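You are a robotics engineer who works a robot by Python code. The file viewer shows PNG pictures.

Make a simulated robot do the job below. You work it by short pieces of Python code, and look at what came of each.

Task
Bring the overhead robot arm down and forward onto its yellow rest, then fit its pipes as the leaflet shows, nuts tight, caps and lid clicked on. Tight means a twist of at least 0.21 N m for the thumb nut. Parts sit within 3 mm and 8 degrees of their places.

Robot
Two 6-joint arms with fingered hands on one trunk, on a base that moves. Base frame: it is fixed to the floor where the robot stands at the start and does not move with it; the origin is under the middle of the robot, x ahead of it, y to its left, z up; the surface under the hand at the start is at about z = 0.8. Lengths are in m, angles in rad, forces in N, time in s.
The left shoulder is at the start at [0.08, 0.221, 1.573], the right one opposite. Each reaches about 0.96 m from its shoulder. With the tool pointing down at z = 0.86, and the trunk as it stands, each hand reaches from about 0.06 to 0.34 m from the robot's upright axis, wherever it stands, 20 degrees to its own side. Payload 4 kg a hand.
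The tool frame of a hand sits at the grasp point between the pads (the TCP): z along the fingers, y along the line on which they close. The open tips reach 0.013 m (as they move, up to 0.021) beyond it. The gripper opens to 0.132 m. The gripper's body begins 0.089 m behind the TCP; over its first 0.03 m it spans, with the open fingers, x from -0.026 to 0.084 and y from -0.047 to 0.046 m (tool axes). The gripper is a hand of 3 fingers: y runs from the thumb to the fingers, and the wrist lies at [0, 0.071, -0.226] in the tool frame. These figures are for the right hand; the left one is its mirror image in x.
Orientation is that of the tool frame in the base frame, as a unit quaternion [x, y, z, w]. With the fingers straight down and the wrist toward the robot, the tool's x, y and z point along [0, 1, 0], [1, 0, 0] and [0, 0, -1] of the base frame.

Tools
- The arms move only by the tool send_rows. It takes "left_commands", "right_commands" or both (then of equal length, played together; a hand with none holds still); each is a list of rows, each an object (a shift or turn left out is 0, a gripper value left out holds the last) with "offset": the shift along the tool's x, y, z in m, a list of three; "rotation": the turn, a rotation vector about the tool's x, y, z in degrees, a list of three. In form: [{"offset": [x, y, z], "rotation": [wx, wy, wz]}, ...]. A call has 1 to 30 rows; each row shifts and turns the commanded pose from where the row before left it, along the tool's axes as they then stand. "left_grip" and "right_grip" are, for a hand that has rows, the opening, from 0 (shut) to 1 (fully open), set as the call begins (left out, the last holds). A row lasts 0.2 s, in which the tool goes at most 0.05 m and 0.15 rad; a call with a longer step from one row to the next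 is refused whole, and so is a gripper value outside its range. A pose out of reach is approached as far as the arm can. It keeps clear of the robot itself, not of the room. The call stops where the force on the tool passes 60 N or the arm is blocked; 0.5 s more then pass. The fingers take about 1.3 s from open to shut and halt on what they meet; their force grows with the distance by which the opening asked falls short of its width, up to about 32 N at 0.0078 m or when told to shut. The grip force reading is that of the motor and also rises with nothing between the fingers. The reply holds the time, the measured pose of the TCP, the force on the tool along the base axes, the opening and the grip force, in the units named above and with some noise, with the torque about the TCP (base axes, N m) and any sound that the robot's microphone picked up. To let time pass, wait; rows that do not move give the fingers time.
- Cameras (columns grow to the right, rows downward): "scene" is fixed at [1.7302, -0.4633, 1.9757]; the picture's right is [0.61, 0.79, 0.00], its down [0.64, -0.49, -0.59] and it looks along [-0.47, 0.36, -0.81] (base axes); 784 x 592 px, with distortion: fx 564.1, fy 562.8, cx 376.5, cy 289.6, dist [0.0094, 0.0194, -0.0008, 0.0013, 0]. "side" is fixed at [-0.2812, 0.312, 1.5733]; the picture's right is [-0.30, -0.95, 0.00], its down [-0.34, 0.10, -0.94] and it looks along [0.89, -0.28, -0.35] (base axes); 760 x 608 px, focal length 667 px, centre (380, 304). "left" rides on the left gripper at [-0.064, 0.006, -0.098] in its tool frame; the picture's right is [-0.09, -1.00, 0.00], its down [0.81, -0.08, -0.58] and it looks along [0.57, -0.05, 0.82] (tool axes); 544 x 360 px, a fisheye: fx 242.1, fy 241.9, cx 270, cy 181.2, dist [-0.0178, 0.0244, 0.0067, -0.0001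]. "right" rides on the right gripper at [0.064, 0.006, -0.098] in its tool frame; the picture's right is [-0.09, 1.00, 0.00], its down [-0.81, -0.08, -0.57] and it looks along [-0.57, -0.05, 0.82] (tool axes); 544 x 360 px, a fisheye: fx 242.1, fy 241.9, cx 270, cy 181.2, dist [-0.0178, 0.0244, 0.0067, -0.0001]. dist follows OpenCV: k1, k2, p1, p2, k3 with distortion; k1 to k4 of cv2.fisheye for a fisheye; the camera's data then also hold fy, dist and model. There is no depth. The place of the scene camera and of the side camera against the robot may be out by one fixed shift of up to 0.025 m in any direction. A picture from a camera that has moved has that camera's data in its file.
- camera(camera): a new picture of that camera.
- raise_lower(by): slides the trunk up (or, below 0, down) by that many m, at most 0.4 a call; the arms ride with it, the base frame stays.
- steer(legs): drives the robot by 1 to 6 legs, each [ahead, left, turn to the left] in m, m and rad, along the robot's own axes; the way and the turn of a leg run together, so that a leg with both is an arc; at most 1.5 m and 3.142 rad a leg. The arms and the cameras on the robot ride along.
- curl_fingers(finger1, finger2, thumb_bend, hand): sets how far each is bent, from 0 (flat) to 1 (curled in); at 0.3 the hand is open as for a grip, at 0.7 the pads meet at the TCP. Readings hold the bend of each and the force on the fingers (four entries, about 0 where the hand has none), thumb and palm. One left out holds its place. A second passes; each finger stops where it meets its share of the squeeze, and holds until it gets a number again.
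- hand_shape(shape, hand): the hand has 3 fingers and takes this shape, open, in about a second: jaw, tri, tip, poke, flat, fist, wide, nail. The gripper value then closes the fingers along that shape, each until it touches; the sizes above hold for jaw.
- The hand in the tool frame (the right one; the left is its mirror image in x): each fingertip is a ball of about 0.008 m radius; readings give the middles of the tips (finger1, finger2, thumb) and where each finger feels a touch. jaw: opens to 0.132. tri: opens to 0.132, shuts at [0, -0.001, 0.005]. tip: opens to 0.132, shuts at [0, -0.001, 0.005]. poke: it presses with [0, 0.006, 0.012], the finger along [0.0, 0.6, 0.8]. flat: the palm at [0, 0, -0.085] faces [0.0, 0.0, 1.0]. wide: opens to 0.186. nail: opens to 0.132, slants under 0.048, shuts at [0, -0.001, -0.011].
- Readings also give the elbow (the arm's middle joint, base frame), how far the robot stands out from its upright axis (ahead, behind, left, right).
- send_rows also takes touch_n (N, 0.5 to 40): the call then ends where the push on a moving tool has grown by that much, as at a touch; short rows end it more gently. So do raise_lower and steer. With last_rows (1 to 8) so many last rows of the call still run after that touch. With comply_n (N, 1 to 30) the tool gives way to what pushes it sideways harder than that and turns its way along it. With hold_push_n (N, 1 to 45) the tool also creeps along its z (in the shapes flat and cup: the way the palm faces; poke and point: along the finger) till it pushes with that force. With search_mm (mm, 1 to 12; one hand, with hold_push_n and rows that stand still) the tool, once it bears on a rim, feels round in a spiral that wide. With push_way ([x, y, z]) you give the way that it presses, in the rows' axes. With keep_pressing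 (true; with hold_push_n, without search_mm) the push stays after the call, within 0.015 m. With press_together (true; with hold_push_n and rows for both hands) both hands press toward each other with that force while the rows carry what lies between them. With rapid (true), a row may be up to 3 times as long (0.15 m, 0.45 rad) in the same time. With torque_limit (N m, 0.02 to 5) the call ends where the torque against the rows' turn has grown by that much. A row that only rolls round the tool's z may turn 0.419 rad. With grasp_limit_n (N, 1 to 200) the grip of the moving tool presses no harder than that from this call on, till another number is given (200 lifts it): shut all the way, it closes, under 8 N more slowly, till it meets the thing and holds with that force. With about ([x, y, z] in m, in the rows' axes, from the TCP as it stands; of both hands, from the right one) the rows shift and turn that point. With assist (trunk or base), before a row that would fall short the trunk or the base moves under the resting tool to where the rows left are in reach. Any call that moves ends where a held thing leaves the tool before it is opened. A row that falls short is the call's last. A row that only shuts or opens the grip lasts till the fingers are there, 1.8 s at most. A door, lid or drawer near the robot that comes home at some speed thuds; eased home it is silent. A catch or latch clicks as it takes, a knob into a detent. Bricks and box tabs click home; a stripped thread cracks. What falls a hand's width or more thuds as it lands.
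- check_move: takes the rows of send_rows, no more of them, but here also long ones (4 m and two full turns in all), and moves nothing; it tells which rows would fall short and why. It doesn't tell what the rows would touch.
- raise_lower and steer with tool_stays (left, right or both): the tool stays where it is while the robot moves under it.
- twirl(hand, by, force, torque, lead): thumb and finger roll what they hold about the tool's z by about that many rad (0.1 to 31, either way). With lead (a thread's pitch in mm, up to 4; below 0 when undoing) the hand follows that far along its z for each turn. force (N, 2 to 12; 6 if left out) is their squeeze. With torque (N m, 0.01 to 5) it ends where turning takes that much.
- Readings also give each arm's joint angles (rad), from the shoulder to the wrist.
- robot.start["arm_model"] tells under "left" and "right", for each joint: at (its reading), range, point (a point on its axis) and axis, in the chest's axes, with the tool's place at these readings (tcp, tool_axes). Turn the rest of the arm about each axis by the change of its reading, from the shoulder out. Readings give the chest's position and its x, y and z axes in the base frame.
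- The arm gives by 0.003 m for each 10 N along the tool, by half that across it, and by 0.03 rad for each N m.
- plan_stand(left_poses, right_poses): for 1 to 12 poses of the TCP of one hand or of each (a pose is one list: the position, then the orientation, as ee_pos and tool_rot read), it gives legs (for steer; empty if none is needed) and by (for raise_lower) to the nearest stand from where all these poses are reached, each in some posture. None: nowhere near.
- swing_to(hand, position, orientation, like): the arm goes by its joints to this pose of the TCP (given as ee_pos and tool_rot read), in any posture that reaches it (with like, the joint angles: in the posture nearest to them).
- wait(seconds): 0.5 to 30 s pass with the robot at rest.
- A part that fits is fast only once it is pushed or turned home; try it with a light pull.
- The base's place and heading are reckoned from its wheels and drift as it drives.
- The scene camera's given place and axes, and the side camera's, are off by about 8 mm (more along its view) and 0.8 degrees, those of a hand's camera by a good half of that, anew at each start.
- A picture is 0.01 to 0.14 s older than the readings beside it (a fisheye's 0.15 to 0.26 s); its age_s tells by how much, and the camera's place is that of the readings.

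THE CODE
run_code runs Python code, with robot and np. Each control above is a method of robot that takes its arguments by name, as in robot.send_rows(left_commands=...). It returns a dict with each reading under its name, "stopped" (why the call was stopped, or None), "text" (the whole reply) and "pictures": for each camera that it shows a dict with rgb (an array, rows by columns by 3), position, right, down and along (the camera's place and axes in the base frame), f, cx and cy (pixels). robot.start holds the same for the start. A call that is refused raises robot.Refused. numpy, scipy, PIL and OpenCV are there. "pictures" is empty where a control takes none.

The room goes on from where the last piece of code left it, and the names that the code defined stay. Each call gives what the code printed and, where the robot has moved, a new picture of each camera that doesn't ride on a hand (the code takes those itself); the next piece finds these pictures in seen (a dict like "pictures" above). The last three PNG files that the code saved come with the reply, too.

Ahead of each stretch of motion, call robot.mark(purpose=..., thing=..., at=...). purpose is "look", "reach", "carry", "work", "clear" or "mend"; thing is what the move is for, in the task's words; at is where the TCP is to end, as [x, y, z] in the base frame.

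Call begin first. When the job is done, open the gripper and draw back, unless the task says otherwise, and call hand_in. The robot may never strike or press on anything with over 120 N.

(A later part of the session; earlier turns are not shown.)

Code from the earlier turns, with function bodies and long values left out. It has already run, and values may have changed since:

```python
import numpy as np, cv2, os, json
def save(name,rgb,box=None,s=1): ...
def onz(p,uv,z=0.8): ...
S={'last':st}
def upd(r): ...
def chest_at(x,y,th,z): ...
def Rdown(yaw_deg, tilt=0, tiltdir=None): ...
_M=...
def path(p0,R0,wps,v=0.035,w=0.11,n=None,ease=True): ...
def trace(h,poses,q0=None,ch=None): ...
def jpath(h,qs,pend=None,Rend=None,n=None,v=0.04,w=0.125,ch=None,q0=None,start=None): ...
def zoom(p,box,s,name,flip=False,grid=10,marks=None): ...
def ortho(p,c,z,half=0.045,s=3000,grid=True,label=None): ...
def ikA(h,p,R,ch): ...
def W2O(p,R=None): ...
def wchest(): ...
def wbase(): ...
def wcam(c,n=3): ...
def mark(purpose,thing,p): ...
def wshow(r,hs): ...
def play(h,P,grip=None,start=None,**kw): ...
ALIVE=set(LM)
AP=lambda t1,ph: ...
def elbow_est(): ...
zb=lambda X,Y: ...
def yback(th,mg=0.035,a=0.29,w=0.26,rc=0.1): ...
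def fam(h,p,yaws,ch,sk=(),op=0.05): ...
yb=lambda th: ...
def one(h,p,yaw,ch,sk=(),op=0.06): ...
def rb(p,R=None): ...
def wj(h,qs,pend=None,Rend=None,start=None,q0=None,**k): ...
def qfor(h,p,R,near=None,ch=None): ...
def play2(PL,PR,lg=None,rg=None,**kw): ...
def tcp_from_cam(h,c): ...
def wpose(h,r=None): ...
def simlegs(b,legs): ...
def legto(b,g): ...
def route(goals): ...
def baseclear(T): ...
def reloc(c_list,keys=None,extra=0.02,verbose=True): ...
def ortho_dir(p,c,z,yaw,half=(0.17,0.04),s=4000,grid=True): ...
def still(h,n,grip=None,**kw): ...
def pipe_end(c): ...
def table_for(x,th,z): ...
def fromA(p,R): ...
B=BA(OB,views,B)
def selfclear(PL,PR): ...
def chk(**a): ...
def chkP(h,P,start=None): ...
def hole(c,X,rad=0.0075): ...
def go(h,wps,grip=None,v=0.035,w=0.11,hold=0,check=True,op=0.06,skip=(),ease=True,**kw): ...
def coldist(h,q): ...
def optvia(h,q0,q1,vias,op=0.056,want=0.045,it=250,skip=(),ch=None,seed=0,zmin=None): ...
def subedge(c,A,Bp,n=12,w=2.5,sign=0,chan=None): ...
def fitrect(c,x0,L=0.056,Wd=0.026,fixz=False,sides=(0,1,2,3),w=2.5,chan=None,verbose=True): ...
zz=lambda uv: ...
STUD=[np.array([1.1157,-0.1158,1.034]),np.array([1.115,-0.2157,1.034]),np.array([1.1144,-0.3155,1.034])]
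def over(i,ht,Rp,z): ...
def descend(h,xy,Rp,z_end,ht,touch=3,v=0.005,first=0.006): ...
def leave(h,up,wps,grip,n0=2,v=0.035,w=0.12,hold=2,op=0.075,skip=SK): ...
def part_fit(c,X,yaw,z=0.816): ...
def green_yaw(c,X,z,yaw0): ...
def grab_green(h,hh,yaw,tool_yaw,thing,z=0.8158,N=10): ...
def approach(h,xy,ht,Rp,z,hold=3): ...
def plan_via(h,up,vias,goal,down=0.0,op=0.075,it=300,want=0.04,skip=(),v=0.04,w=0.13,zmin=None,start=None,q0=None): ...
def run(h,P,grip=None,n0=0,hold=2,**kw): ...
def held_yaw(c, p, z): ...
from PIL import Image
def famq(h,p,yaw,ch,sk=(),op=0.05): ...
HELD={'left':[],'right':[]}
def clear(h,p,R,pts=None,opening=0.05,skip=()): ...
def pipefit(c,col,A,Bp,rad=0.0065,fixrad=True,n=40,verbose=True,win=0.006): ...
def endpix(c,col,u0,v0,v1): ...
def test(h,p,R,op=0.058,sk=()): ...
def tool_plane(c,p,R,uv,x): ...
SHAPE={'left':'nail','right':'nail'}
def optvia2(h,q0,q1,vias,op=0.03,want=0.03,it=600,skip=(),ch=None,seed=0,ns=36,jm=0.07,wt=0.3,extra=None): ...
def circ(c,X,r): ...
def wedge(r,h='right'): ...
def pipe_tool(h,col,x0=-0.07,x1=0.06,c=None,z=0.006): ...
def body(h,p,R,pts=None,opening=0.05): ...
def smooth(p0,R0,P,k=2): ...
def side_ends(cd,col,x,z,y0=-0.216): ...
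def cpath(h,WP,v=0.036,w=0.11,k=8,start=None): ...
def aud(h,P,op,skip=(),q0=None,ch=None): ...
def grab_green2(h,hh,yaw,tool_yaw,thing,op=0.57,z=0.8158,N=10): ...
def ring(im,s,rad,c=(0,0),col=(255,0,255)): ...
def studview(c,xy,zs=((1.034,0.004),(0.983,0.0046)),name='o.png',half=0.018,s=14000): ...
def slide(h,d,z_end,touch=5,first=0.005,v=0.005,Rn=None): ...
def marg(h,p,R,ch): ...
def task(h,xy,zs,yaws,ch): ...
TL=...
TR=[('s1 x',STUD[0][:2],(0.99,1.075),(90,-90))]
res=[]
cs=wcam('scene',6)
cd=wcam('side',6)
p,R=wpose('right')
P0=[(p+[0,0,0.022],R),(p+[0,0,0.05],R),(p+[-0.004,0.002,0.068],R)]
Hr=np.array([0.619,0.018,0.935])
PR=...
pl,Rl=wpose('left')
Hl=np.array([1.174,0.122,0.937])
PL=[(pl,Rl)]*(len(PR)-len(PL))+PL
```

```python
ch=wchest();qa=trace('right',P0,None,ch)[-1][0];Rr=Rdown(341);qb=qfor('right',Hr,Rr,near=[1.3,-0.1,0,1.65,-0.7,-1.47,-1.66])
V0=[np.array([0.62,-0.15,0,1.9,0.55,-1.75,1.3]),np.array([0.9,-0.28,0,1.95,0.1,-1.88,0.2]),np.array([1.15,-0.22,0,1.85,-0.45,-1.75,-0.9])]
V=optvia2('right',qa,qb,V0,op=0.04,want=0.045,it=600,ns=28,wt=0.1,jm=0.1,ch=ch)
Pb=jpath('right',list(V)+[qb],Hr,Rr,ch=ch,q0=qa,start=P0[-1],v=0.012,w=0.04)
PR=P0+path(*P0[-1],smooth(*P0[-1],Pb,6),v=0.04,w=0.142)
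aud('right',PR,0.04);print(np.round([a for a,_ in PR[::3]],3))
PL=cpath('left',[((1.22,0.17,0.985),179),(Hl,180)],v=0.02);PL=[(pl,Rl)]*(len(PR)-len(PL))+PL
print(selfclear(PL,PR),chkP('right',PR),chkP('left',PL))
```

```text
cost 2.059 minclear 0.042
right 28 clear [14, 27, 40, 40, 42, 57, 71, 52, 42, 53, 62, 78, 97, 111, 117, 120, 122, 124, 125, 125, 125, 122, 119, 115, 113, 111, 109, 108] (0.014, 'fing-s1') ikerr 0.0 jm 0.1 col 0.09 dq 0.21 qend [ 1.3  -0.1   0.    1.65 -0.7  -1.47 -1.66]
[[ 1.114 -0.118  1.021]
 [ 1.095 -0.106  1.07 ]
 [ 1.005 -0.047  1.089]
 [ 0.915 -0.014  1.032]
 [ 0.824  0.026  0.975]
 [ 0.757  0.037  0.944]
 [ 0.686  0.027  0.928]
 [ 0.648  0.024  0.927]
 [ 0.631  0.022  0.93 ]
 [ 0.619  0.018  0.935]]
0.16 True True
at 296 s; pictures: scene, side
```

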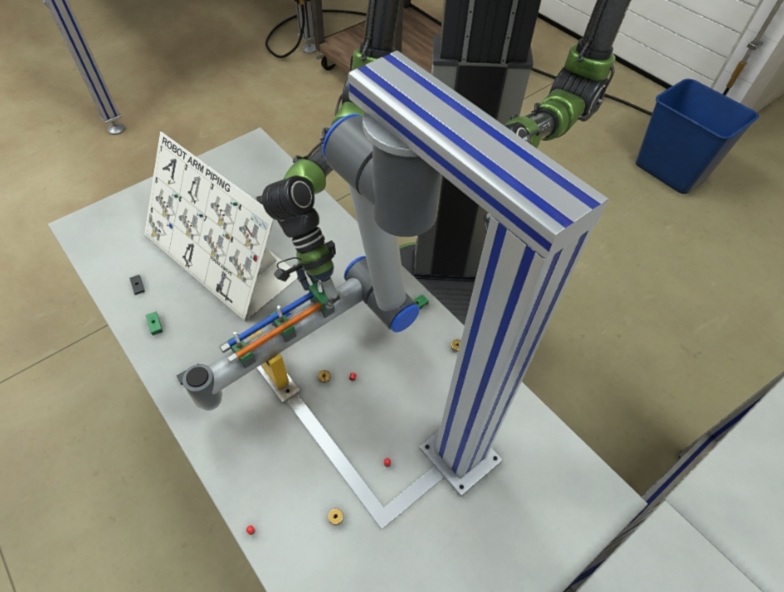

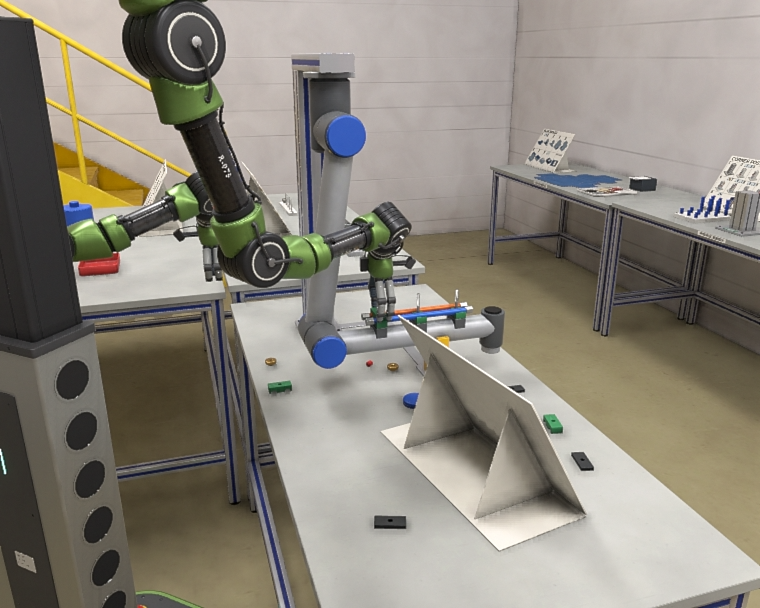

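```python
mark('clear','upper green clamp half',p+[0,0,0.07])
r=upd(robot.hand_shape(shape='nail',hand='right'));assert r['right_width']>0.1
mark('reach','black plate',[0.619,0.018,0.80])
r=play2(PL+[PL[-1]],PR+[PR[-1]],lg=0.3,rg=0.29)
if r['stopped'] is None and not any('out of reach' in a for a in r):
    r=upd(robot.raise_lower(by=-0.066));r=upd(robot.wait(seconds=0.5));wshow(r,['left','right'])
cl=wcam('left',6);cr=wcam('right',4)
Image.fromarray(np.vstack([cl['rgb'],cr['rgb']])).resize((816,1080),Image.LANCZOS).save('r0.png')
Image.fromarray(np.hstack([ortho(cl,(1.174,0.117),0.816,0.045,6000),ortho(cr,(0.619,0.018),0.806,0.045,6000)])).save('o.png')
```

```text
t 302.9 stopped: None base [ 0.9315  0.5124 -0.7354] chest z 1.5836
left p [1.1749 0.1229 0.936 ] z [-0.     0.001 -1.   ] yaw -180.0 F [0.6, 0.3, -0.3] M [0.03, 0.0, 0.04] w 0.0389 g 0.1 ff [0.0, 0.0, 0.1, 0.1, 0.0, 0.1] q [-0.904, 0.351, 0.0, 1.096, -0.696, -1.515, -1.438]
right p [0.6188 0.0198 0.9355] z [ 0.    -0.002 -1.   ] yaw -19.0 F [-0.7, 0.3, 0.0] M [0.0, 0.04, 0.0] w 0.0383 g 0.0 ff [0.1, 0.0, 0.0, 0.1, 0.1, 0.0] q [1.318, -0.113, 0.0, 1.667, -0.691, -1.459, -1.67]
t 304.9 stopped: None base [ 0.9316  0.5124 -0.7354] chest z 1.5178
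left p [1.1754 0.1229 0.8711] z [-0.002 -0.001 -1.   ] yaw 179.9 F [-0.3, 0.1, 0.2] M [-0.02, 0.03, 0.02] w 0.0389 g 0.1 ff [0.0, 0.1, 0.0, 0.0, 0.1, 0.0] q [-0.904, 0.351, 0.0, 1.093, -0.696, -1.513, -1.436]
right p [0.621  0.0193 0.8688] z [ 0.001 -0.001 -1.   ] yaw -18.9 F [0.1, 0.1, 0.0] M [-0.03, 0.0, -0.01] w 0.0383 g 0.1 ff [0.0, 0.1, 0.0, 0.1, 0.0, 0.1] q [1.316, -0.112, 0.0, 1.665, -0.691, -1.461, -1.67]
   left_mean force : [0.01, -0.4, -0.38]
   right_mean force : [-0.17, 0.07, -0.07]
at 305 s; pictures: scene, side, r0.png, o.png
```

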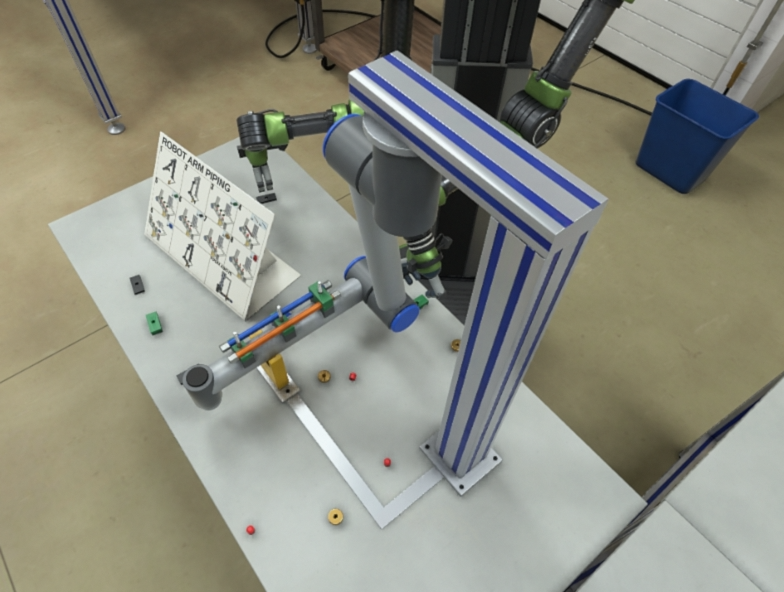

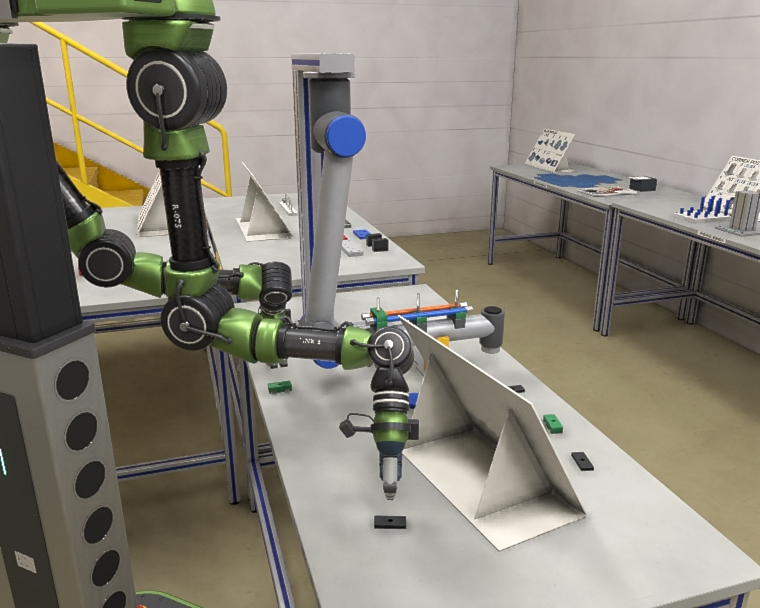

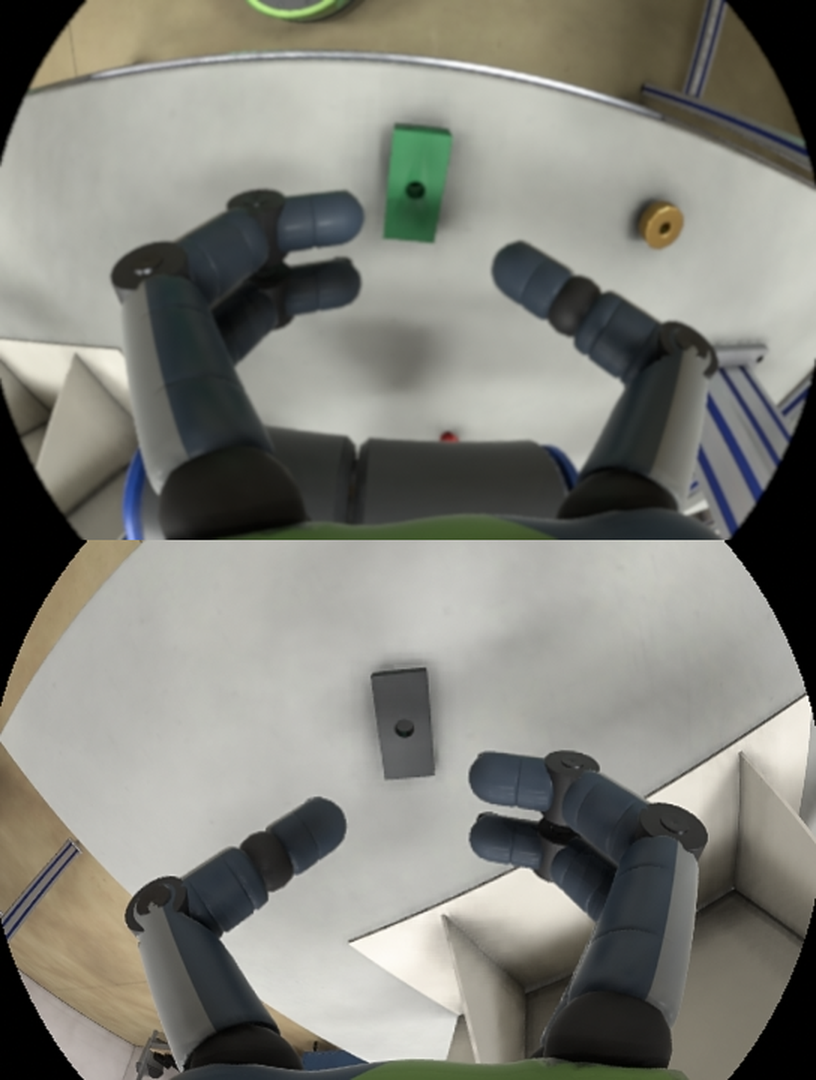

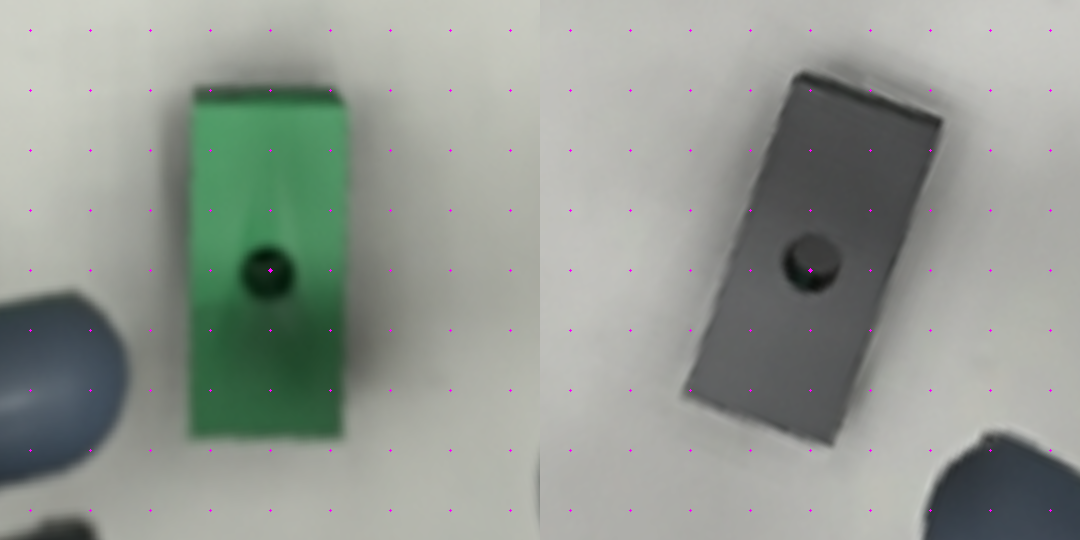

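```python
xl=fitrect(cl,[1.1737,0.1165,0.816,np.radians(89.3)],fixz=True);xr=fitrect(cr,[0.6192,0.0192,0.806,np.radians(70.6)],fixz=True,w=1.5)
Rl=Rdown(np.degrees(xl[3])+90);Rr=Rdown(np.degrees(xr[3])-90)
tl=np.r_[xl[:2],0.8005];tr_=np.r_[xr[:2],0.8015]+Rr@[0,0.0005,0]
PL=path(*wpose('left'),[(tl+[0,0.001,0.02],Rl),(tl,Rl)],v=0.016);PR=path(*wpose('right'),[(tr_+[0,0,0.02],Rr),(tr_,Rr)],v=0.016)
aud('left',PL,0.04);aud('right',PR,0.04)
mark('reach','upper green clamp half',tl)
r=play2(PL+[PL[-1]],PR+[PR[-1]])
cl=wcam('left',4);cr=wcam('right',3);pl,Rl=wpose('left');pr,Rr=wpose('right')
xl=fitrect(cl,xl,fixz=True);xr=fitrect(cr,xr,fixz=True,w=2);print(Rl.T@(xl[:3]-pl),Rr.T@(xr[:3]-pr))
Image.fromarray(np.vstack([cl['rgb'],cr['rgb']])).resize((816,1080),Image.LANCZOS).save('r0.png')
```

```text
rect [1.1739 0.1166 0.816 ] yaw 88.32 med res 0.22 [12, 12, 8, 12]
rect [0.6194 0.0191 0.806 ] yaw 71.27 med res 0.22 [12, 12, 12, 12]
left 6 clear [23, 16, 11, 9, 10, 10] (0.009, 'hand-elbow') ikerr 0.0 jm 0.53 col 0.254 dq 0.1 qend [-0.9   0.52  0.    0.6  -0.74 -1.25 -1.24]
right 6 clear [82, 80, 80, 79, 68, 63] (0.063, 'hand-table') ikerr 0.0001 jm 0.56 col 0.167 dq 0.05 qend [ 1.3  -0.07  0.    1.41 -0.72 -1.31 -1.53]
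t 306.5 stopped: None base [ 0.9316  0.5124 -0.7354] chest z 1.5178
left p [1.1739 0.1165 0.7982] z [ 0.004  0.003 -1.   ] yaw 178.2 F [1.7, -0.8, 0.0] M [-0.05, 0.01, -0.03] w 0.0389 g 0.1 ff [0.1, 0.0, 0.0, 0.1, 0.0, 0.0] q [-0.906, 0.492, 0.0, 0.642, -0.744, -1.265, -1.25]
right p [0.6188 0.0191 0.8015] z [ 0.002  0.    -1.   ] yaw -19.1 F [-0.6, 0.3, 0.1] M [0.03, 0.02, 0.0] w 0.0383 g 0.0 ff [0.1, 0.0, 0.0, 0.0, 0.0, 0.0] q [1.319, -0.07, 0.0, 1.421, -0.717, -1.306, -1.539]
rect [1.1733 0.1171 0.816 ] yaw 88.68 med res 0.29 [10, 12, 11]
rect [0.6185 0.0195 0.806 ] yaw 70.68 med res 0.45 [12, 12, 12, 12]
[-0.0006  0.0006 -0.0178] [ 0.0002 -0.0004 -0.0045]
at 306 s; pictures: scene, side, r0.png
```

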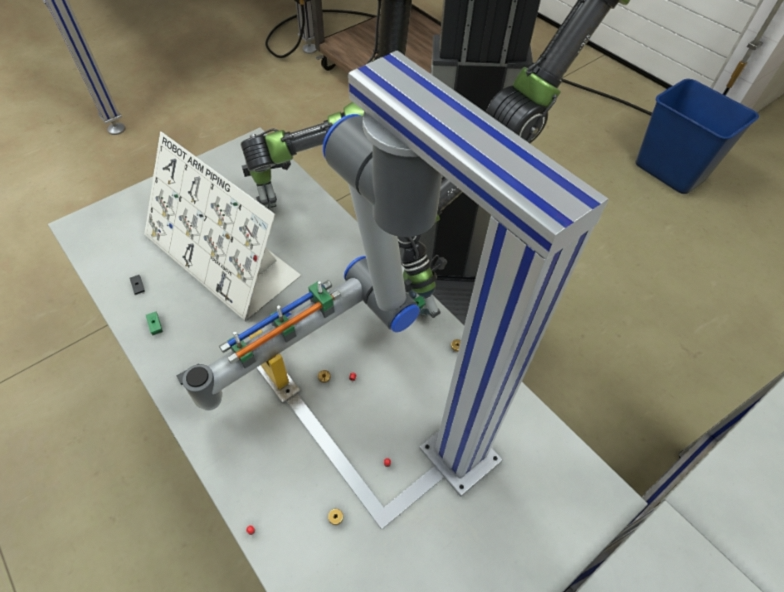

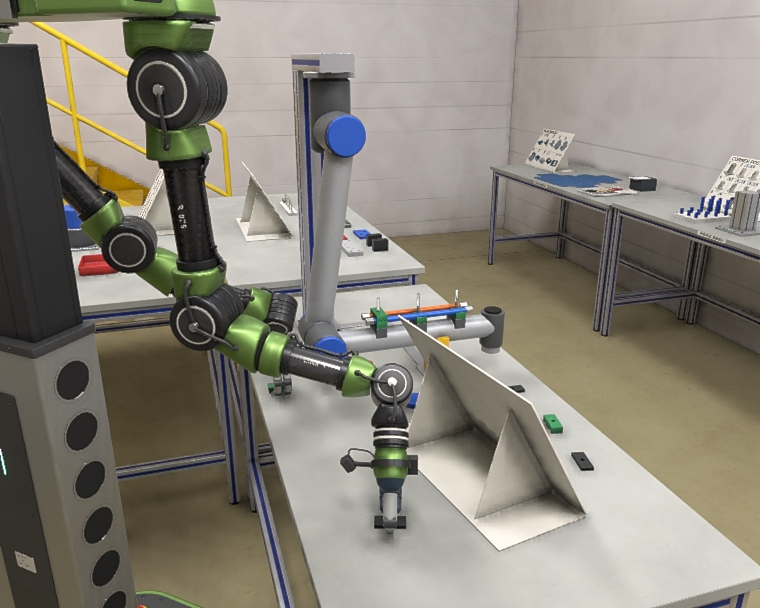

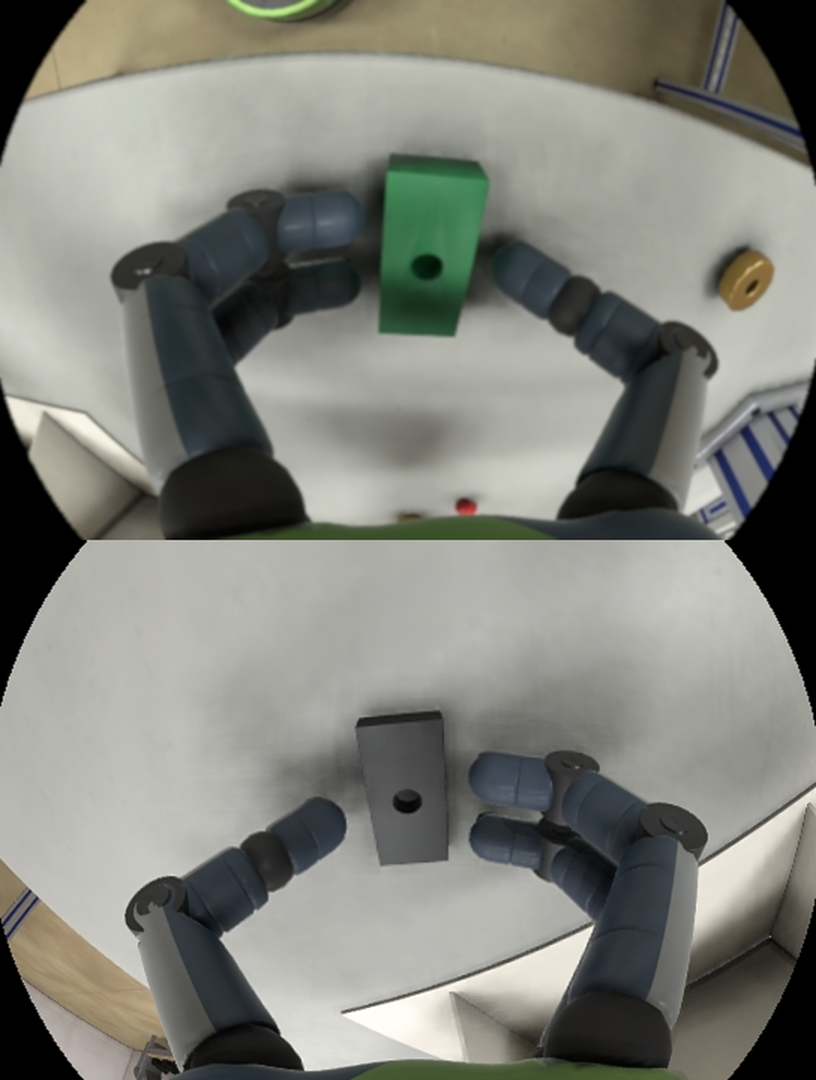

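```python
r=still('left',1,grip=0,grasp_limit_n=9)
cl=wcam('left',6);pl,Rl=wpose('left');xl=fitrect(cl,xl);htL=Rl.T@(xl[:3]-pl);print('L',htL);S['holeL']=hole(cl,xl[:3]);print(S['holeL'])
mark('reach','black plate',[0.619,0.019,0.798])
r=still('right',9,hold_push_n=3)
r=still('right',3,grip=0,hold_push_n=3,grasp_limit_n=5)
cr=wcam('right',3);pr,Rr=wpose('right');xr=fitrect(cr,xr,fixz=True,w=2);print('R',Rr.T@(xr[:3]-pr));cr0=cr
```

```text
t 307.8 stopped: None base [ 0.9316  0.5124 -0.7354] chest z 1.5178
left p [1.1741 0.1165 0.7983] z [ 0.003  0.003 -1.   ] yaw 178.2 F [0.2, -0.7, -0.2] M [-0.01, -0.01, 0.01] w 0.0227 g 8.7 ff [3.7, 3.3, 0.0, 0.0, 7.0, 0.0] q [-0.906, 0.49, 0.0, 0.642, -0.744, -1.265, -1.25]
   left_mean force : [0.04, -0.04, -0.08]
   left_touch : [[-0.0113, 0.012, -0.0105], [0.0119, 0.0134, -0.0111], [-0.0003, -0.0129, -0.0132]]
   right_mean force : [-0.01, -0.41, -0.11]
  tips [[-0.0121, 0.0187, -0.0111], [0.0115, 0.0191, -0.0108], [-0.0004, -0.0204, -0.0134]]
rect [1.1744 0.1157 0.8147] yaw 87.49 med res 0.23 [10, 12, 12, 12]
L [ 0.0007 -0.0004 -0.0164]
[285.5787 180.2359]
t 309.8 stopped: None base [ 0.9315  0.5124 -0.7354] chest z 1.5178
right p [0.6172 0.0185 0.7975] z [-0.003  0.    -1.   ] yaw -19.1 F [0.1, 1.3, 4.4] M [0.07, 0.1, -0.03] w 0.0385 g 0.1 ff [0.0, 0.0, 0.1, 0.0, 4.2, 0.0] q [1.319, -0.065, 0.0, 1.4, -0.723, -1.293, -1.527]
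   left_mean force : [0.01, -0.05, -0.03]
   left_touch : [[-0.0112, 0.0132, -0.0117], [0.012, 0.0134, -0.0107], [0.0005, -0.0128, -0.0129]]
   right_mean force : [-0.17, 0.05, 1.43]
   right_touch : [None, None, [-0.001, -0.0279, -0.0013]]
  tips [[0.0117, 0.0264, -0.0111], [-0.0113, 0.027, -0.0114], [0.0004, -0.0276, -0.0123]]
t 311.4 stopped: None base [ 0.9316  0.5124 -0.7354] chest z 1.5178
right p [0.6175 0.0189 0.7971] z [-0.001 -0.002 -1.   ] yaw -19.2 F [-0.4, -0.2, 3.0] M [0.03, 0.03, 0.04] w 0.0234 g 5.3 ff [2.1, 2.1, 0.0, 0.0, 6.3, 0.1] q [1.319, -0.065, 0.0, 1.4, -0.721, -1.293, -1.529]
   left_mean force : [0.13, 0.18, -0.22]
   left_touch : [[-0.0125, 0.0125, -0.0106], [0.0121, 0.0133, -0.0125], [-0.0006, -0.0136, -0.0128]]
   right_mean force : [-0.45, -0.23, 2.03]
   right_touch : [[0.0106, 0.013, -0.0096], [-0.0119, 0.0132, -0.0098], [0.0002, -0.0143, -0.008]]
  tips [[0.0119, 0.0186, -0.0104], [-0.0119, 0.019, -0.0113], [-0.0004, -0.0201, -0.0137]]
rect [ 0.5908 -0.0441  0.806 ] yaw 65.82 med res 0.07 [3]
R [-0.0683 -0.0045 -0.0087]
at 311 s; pictures: scene, side
```

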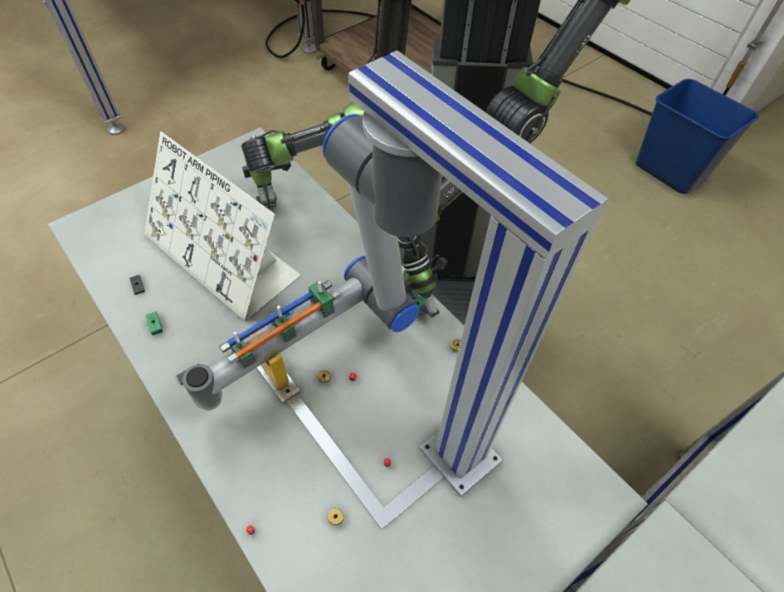

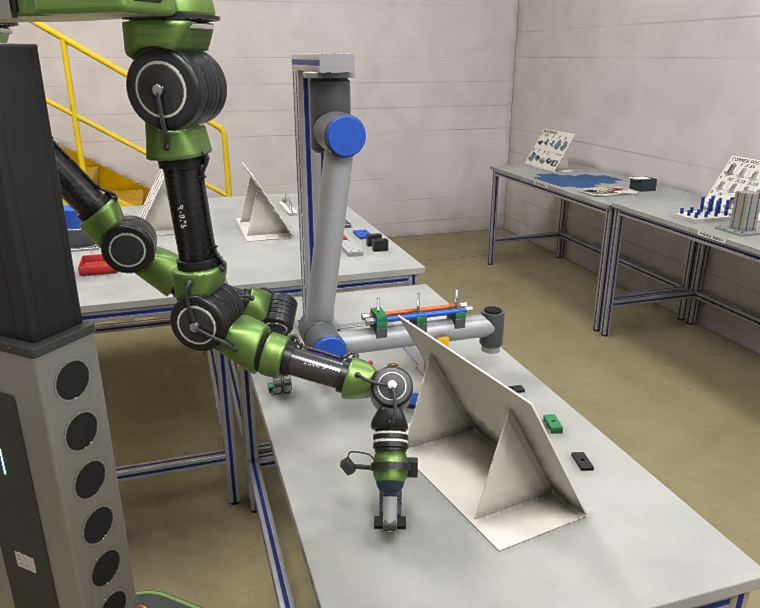

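```python
pl,Rl=wpose('left');pr,Rr=wpose('right')
mark('carry','black plate',pr+[0,0,0.03])
zs=(0.002,0.005,0.011,0.018,0.025,0.028,0.028)
r=play2([(pl+[0,z*0.2,z],Rl) for z in zs],[(pr+[0,0,z],Rr) for z in zs]);wedge(r);print(r['right_fingertips'])
cr=wcam('right',3);cl=wcam('left',4)
a=zoom(cr0,(200,110,340,250),4,None);b=zoom(cr,(200,110,340,250),4,None);Image.fromarray(np.hstack([a,b])).save('z.png')
print(hole(cl,wpose('left')[0]+wpose('left')[1]@htL),S['holeL'])
cd=wcam('side',6);zoom(cd,(360,480,420,540),12,'d.png')
```

```text
t 312.8 stopped: stopped in row 5 (right hand): the held thing left the tool; the commanded pose is now the measured one base [ 0.9316  0.5125 -0.7354] chest z 1.5178
left p [1.173  0.1187 0.8129] z [ 0.003  0.002 -1.   ] yaw 178.3 F [0.8, -0.3, 0.3] M [-0.05, 0.0, 0.04] w 0.0232 g 9.4 ff [3.7, 4.2, 0.0, 0.1, 7.9, 0.0] q [-0.909, 0.44, 0.0, 0.778, -0.728, -1.328, -1.306]
right p [0.6186 0.0207 0.8076] z [ 0.003 -0.    -1.   ] yaw -19.1 F [0.5, -0.2, -0.2] M [0.02, 0.04, 0.04] w 0.0107 g 0.0 ff [0.0, 0.1, 0.0, 0.1, 0.0, 0.0] q [1.321, -0.079, 0.0, 1.449, -0.714, -1.319, -1.557]
   left_touch : [[-0.0106, 0.0132, -0.0111], [0.0115, 0.0131, -0.0118], [-0.0001, -0.0129, -0.0123]]
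   stopped in row 5 (right hand) : the held thing left the tool; the commanded pose is now the measured one
[[0.012, 0.013, -0.0107], [-0.0116, 0.0132, -0.0108], [0.0003, -0.0138, -0.0124]]
[286.2338 180.4232] [285.5787 180.2359]
at 313 s; pictures: scene, side, z.png, d.png
```

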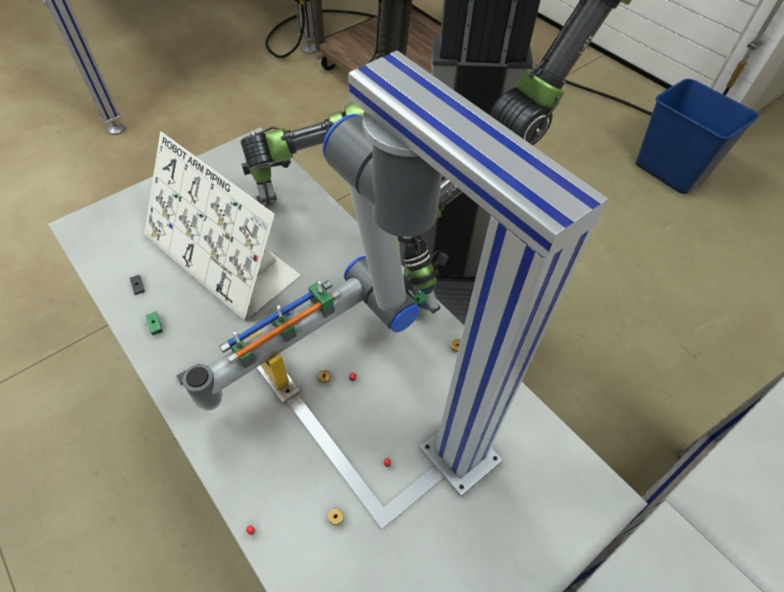

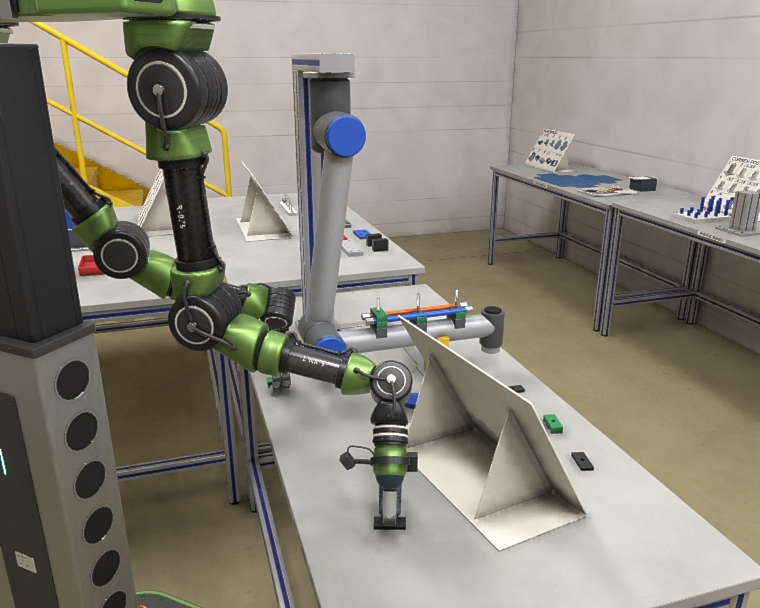

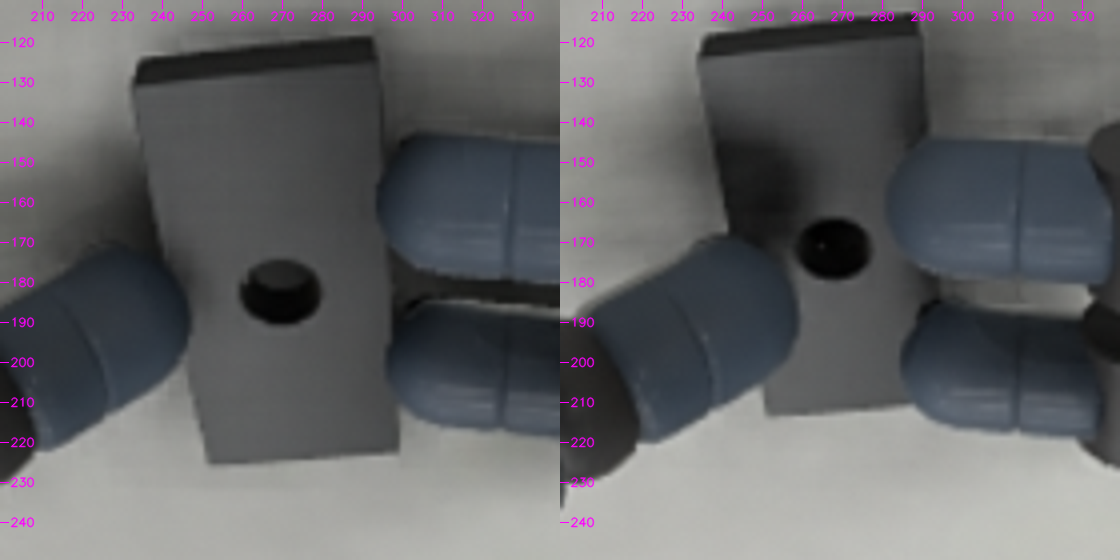

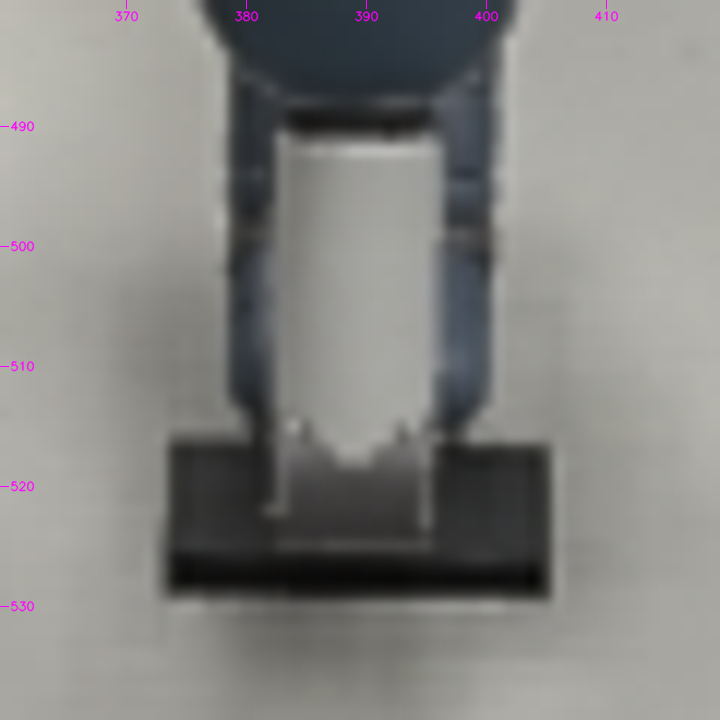

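```python
pr,Rr=wpose('right');x=fitrect(cr,[0.6185,0.0195,0.809,np.radians(70.7)],fixz=True,w=4,sides=(1,3));hh=onz(cr,hole(cr,np.array([0.6185,0.0195,0.809])),0.809);print(hh)
Rr=Rdown(-19.2);tg=np.r_[hh[:2],0.8165]+Rr@[0,0.0006,0]
mark('mend','black plate',tg)
r=go('right',[(tg+[0,0,0.024],Rr)],v=0.017,op=0.02,ease=False)
r=upd(robot.hand_shape(shape='tip',hand='right'));SHAPE['right']='jaw';print(r['right_fingertips'])
up=tg+[0,0,0.024]
r=play('right',[(up,Rr)]*2+[(tg+[0,0,z],Rr) for z in (0.021,0.016,0.01,0.004,0.001,0,0)],grip=0.26);print(r['right_fingertips'])
cr=wcam('right',3);save('r0.png',cr['rgb'],s=2);pr,Rr=wpose('right')
x=fitrect(cr,np.r_[hh,np.radians(70.7)],fixz=True,w=3);print(Rr.T@(x[:3]-pr))
```

```text
rect [0.543  0.0484 0.809 ] yaw 87.6 med res 0.0 [2]
[0.6165 0.0214 0.809 ]
right rows 2 ikerr 0.0 jointmargin 0.55 max dq 0.06 clear (0.082, 'wrist-leaf', 1) qend [ 1.31 -0.1   0.    1.56 -0.7  -1.4  -1.61]
t 314.0 stopped: None base [ 0.9316  0.5124 -0.7354] chest z 1.5178
right p [0.6166 0.0211 0.8409] z [ 0.001 -0.001 -1.   ] yaw -19.2 F [-0.6, 0.1, -0.1] M [0.01, 0.0, 0.0] w 0.0 g 5.2 ff [0.1, 0.1, 0.1, 0.0, 0.1, 0.0] q [1.326, -0.099, 0.0, 1.567, -0.7, -1.389, -1.625]
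   left_touch : [[-0.0108, 0.0124, -0.0111], [0.0118, 0.0132, -0.0123], [0.0, -0.0122, -0.0129]]
[[0.0123, 0.0712, 0.0069], [-0.0124, 0.0704, 0.0068], [0.0006, -0.0725, 0.0044]]
t 317.2 stopped: None base [ 0.9316  0.5124 -0.7354] chest z 1.5178
right p [0.6161 0.0208 0.816 ] z [ 0.002 -0.001 -1.   ] yaw -19.1 F [-0.5, 0.1, 0.4] M [0.0, 0.0, -0.04] w 0.0347 g 0.0 ff [0.0, 0.0, 0.0, 0.1, 0.0, 0.0] q [1.325, -0.084, 0.0, 1.478, -0.709, -1.335, -1.574]
   left_touch : [[-0.0115, 0.0125, -0.011], [0.012, 0.0129, -0.0107], [0.0, -0.0135, -0.0115]]
[[0.0121, 0.0256, 0.0048], [-0.0119, 0.0263, 0.0049], [-0.0002, -0.0261, 0.0039]]
rect [0.6151 0.0207 0.809 ] yaw 71.37 med res 0.34 [9, 12, 12, 12]
[-0.0005 -0.0009  0.007 ]
at 317 s; pictures: scene, side, r0.png
```

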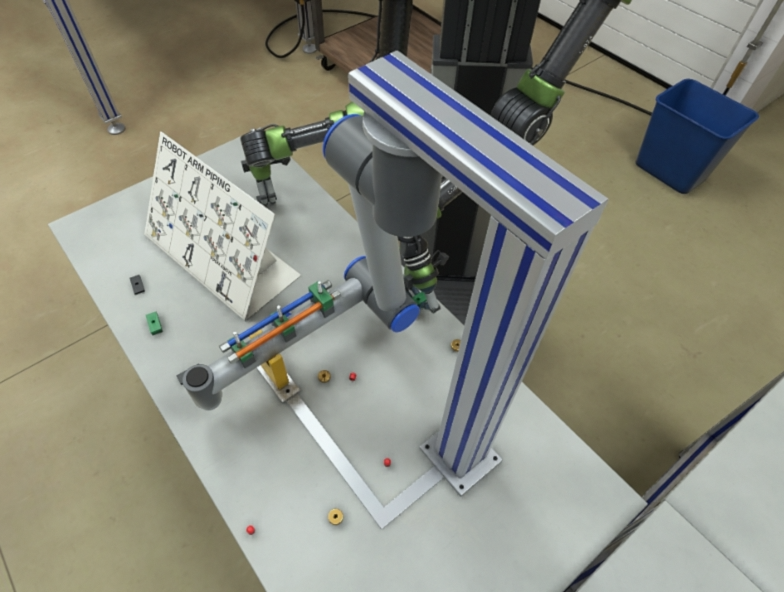

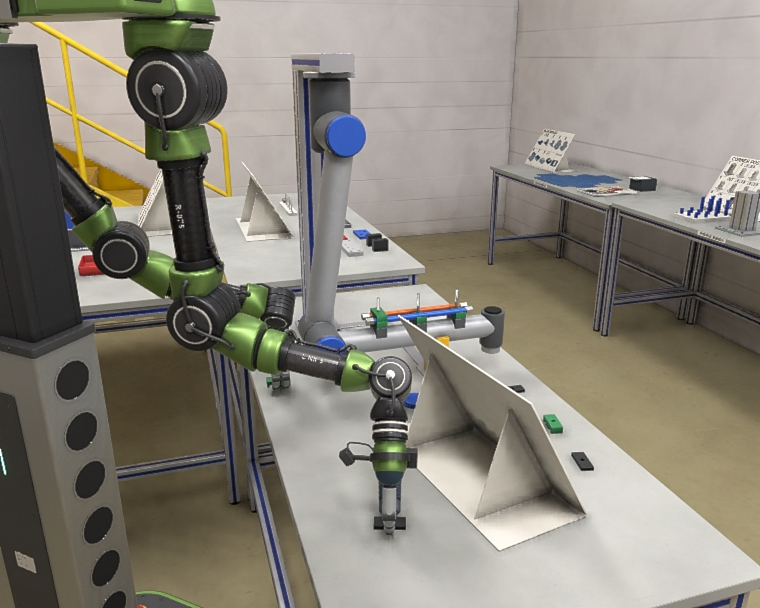

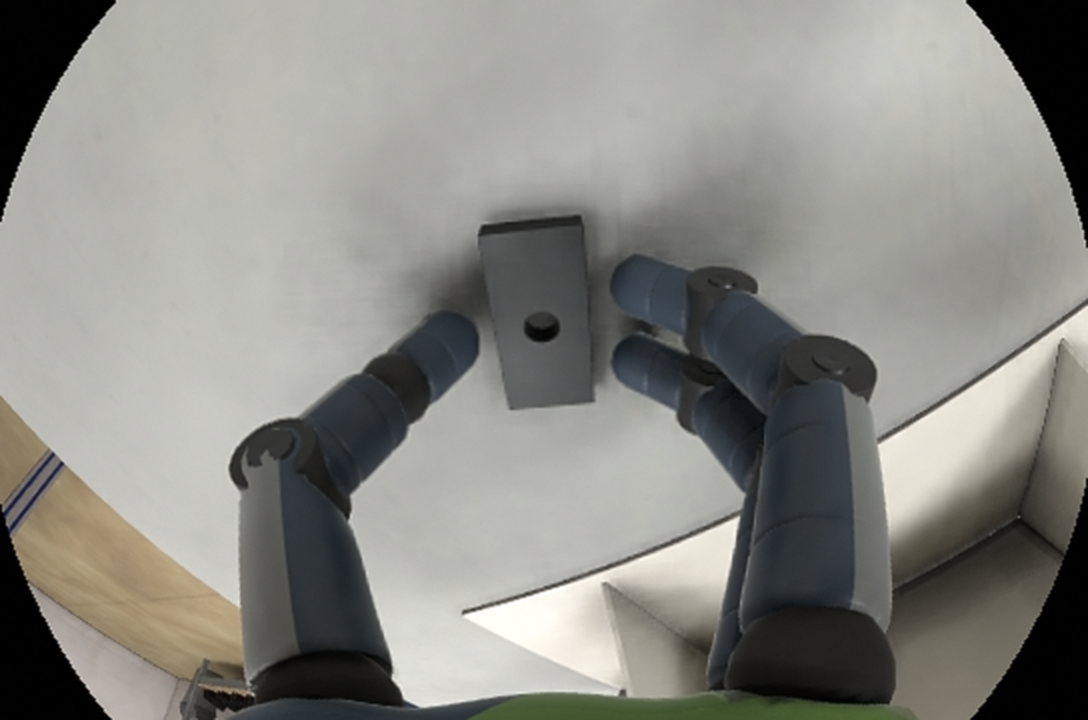

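```python
r=still('right',7,hold_push_n=8)
r=still('right',3,grip=0,hold_push_n=7,grasp_limit_n=10);wedge(r)
cr0=wcam('right',3);pr,Rr=wpose('right')
mark('carry','black plate',pr+[0,0,0.03])
r=play('right',[(pr+[0,0,z],Rr) for z in (0.002,0.005,0.01,0.016,0.02,0.02,0.02,0.02)]);wedge(r);print(r['right_fingertips'])
cr=wcam('right',3)
a=zoom(cr0,(200,95,340,235),4,None);b=zoom(cr,(200,95,340,235),4,None);Image.fromarray(np.hstack([a,b])).save('z.png')
```

```text
t 318.8 stopped: None base [ 0.9316  0.5125 -0.7354] chest z 1.5177
right p [0.6168 0.021  0.8136] z [-0.004 -0.    -1.   ] yaw -19.2 F [0.6, 1.1, 7.7] M [0.0, -0.05, 0.03] w 0.0336 g 0.1 ff [1.5, 3.9, 0.0, 0.0, 2.4, 0.0] q [1.323, -0.079, 0.0, 1.463, -0.716, -1.33, -1.564]
   left_mean force : [0.04, 0.07, -0.6]
   left_touch : [[-0.0106, 0.0129, -0.0108], [0.0124, 0.0128, -0.01], [0.0002, -0.0129, -0.0124]]
   right_mean force : [0.48, 1.23, 6.6]
   right_touch : [[0.0114, 0.0241, 0.0136], [-0.0109, 0.0242, 0.0155], [0.0013, -0.0286, 0.0142]]
  tips [[0.0122, 0.0248, 0.0055], [-0.0117, 0.0246, 0.0047], [-0.0002, -0.0261, 0.0039]]
t 320.0 stopped: None base [ 0.9315  0.5124 -0.7354] chest z 1.5174
right p [0.6157 0.0206 0.8131] z [-0.003  0.    -1.   ] yaw -19.2 F [-0.5, 0.2, 5.1] M [0.0, -0.01, 0.0] w 0.0215 g 10.0 ff [6.1, 6.0, 0.0, 0.0, 10.1, 0.0] q [1.323, -0.079, 0.0, 1.464, -0.717, -1.328, -1.562]
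   left_mean force : [0.07, -0.05, 0.05]
   left_touch : [[-0.011, 0.0121, -0.0108], [0.0115, 0.0128, -0.0106], [0.0002, -0.013, -0.012]]
   right_mean force : [-0.75, 0.63, 6.73]
   right_touch : [[0.0123, 0.0142, 0.0078], [-0.0105, 0.0148, 0.0084], [0.0, -0.0137, 0.0058]]
  tips [[0.0119, 0.018, 0.0048], [-0.0129, 0.0192, 0.0051], [0.0008, -0.0188, 0.0037]]
wedge [np.float64(38.0), np.float64(37.0), np.float64(22.0)]
t 321.8 stopped: None base [ 0.9316  0.5124 -0.7354] chest z 1.5178
right p [0.6169 0.0208 0.83  ] z [-0.001  0.001 -1.   ] yaw -19.2 F [-0.4, 1.1, -1.2] M [0.01, 0.02, -0.02] w 0.0173 g 10.3 ff [3.5, 3.5, 0.1, 0.0, 7.5, 0.0] q [1.323, -0.096, 0.0, 1.534, -0.707, -1.37, -1.599]
   left_mean force : [0.38, 0.06, -0.25]
   left_touch : [[-0.0112, 0.0131, -0.0108], [0.0113, 0.013, -0.0104], [-0.0007, -0.0134, -0.0125]]
   right_mean force : [0.23, 0.25, -0.1]
   right_touch : [[0.0108, 0.0086, 0.0063], [-0.0119, 0.0088, 0.007], [0.0007, -0.0155, 0.0131]]
wedge [np.float64(19.0), np.float64(18.0), np.float64(88.0)]
[[0.0122, 0.0149, 0.0041], [-0.0116, 0.0152, 0.0049], [-0.0006, -0.0151, 0.0034]]
at 322 s; pictures: scene, side, z.png
```

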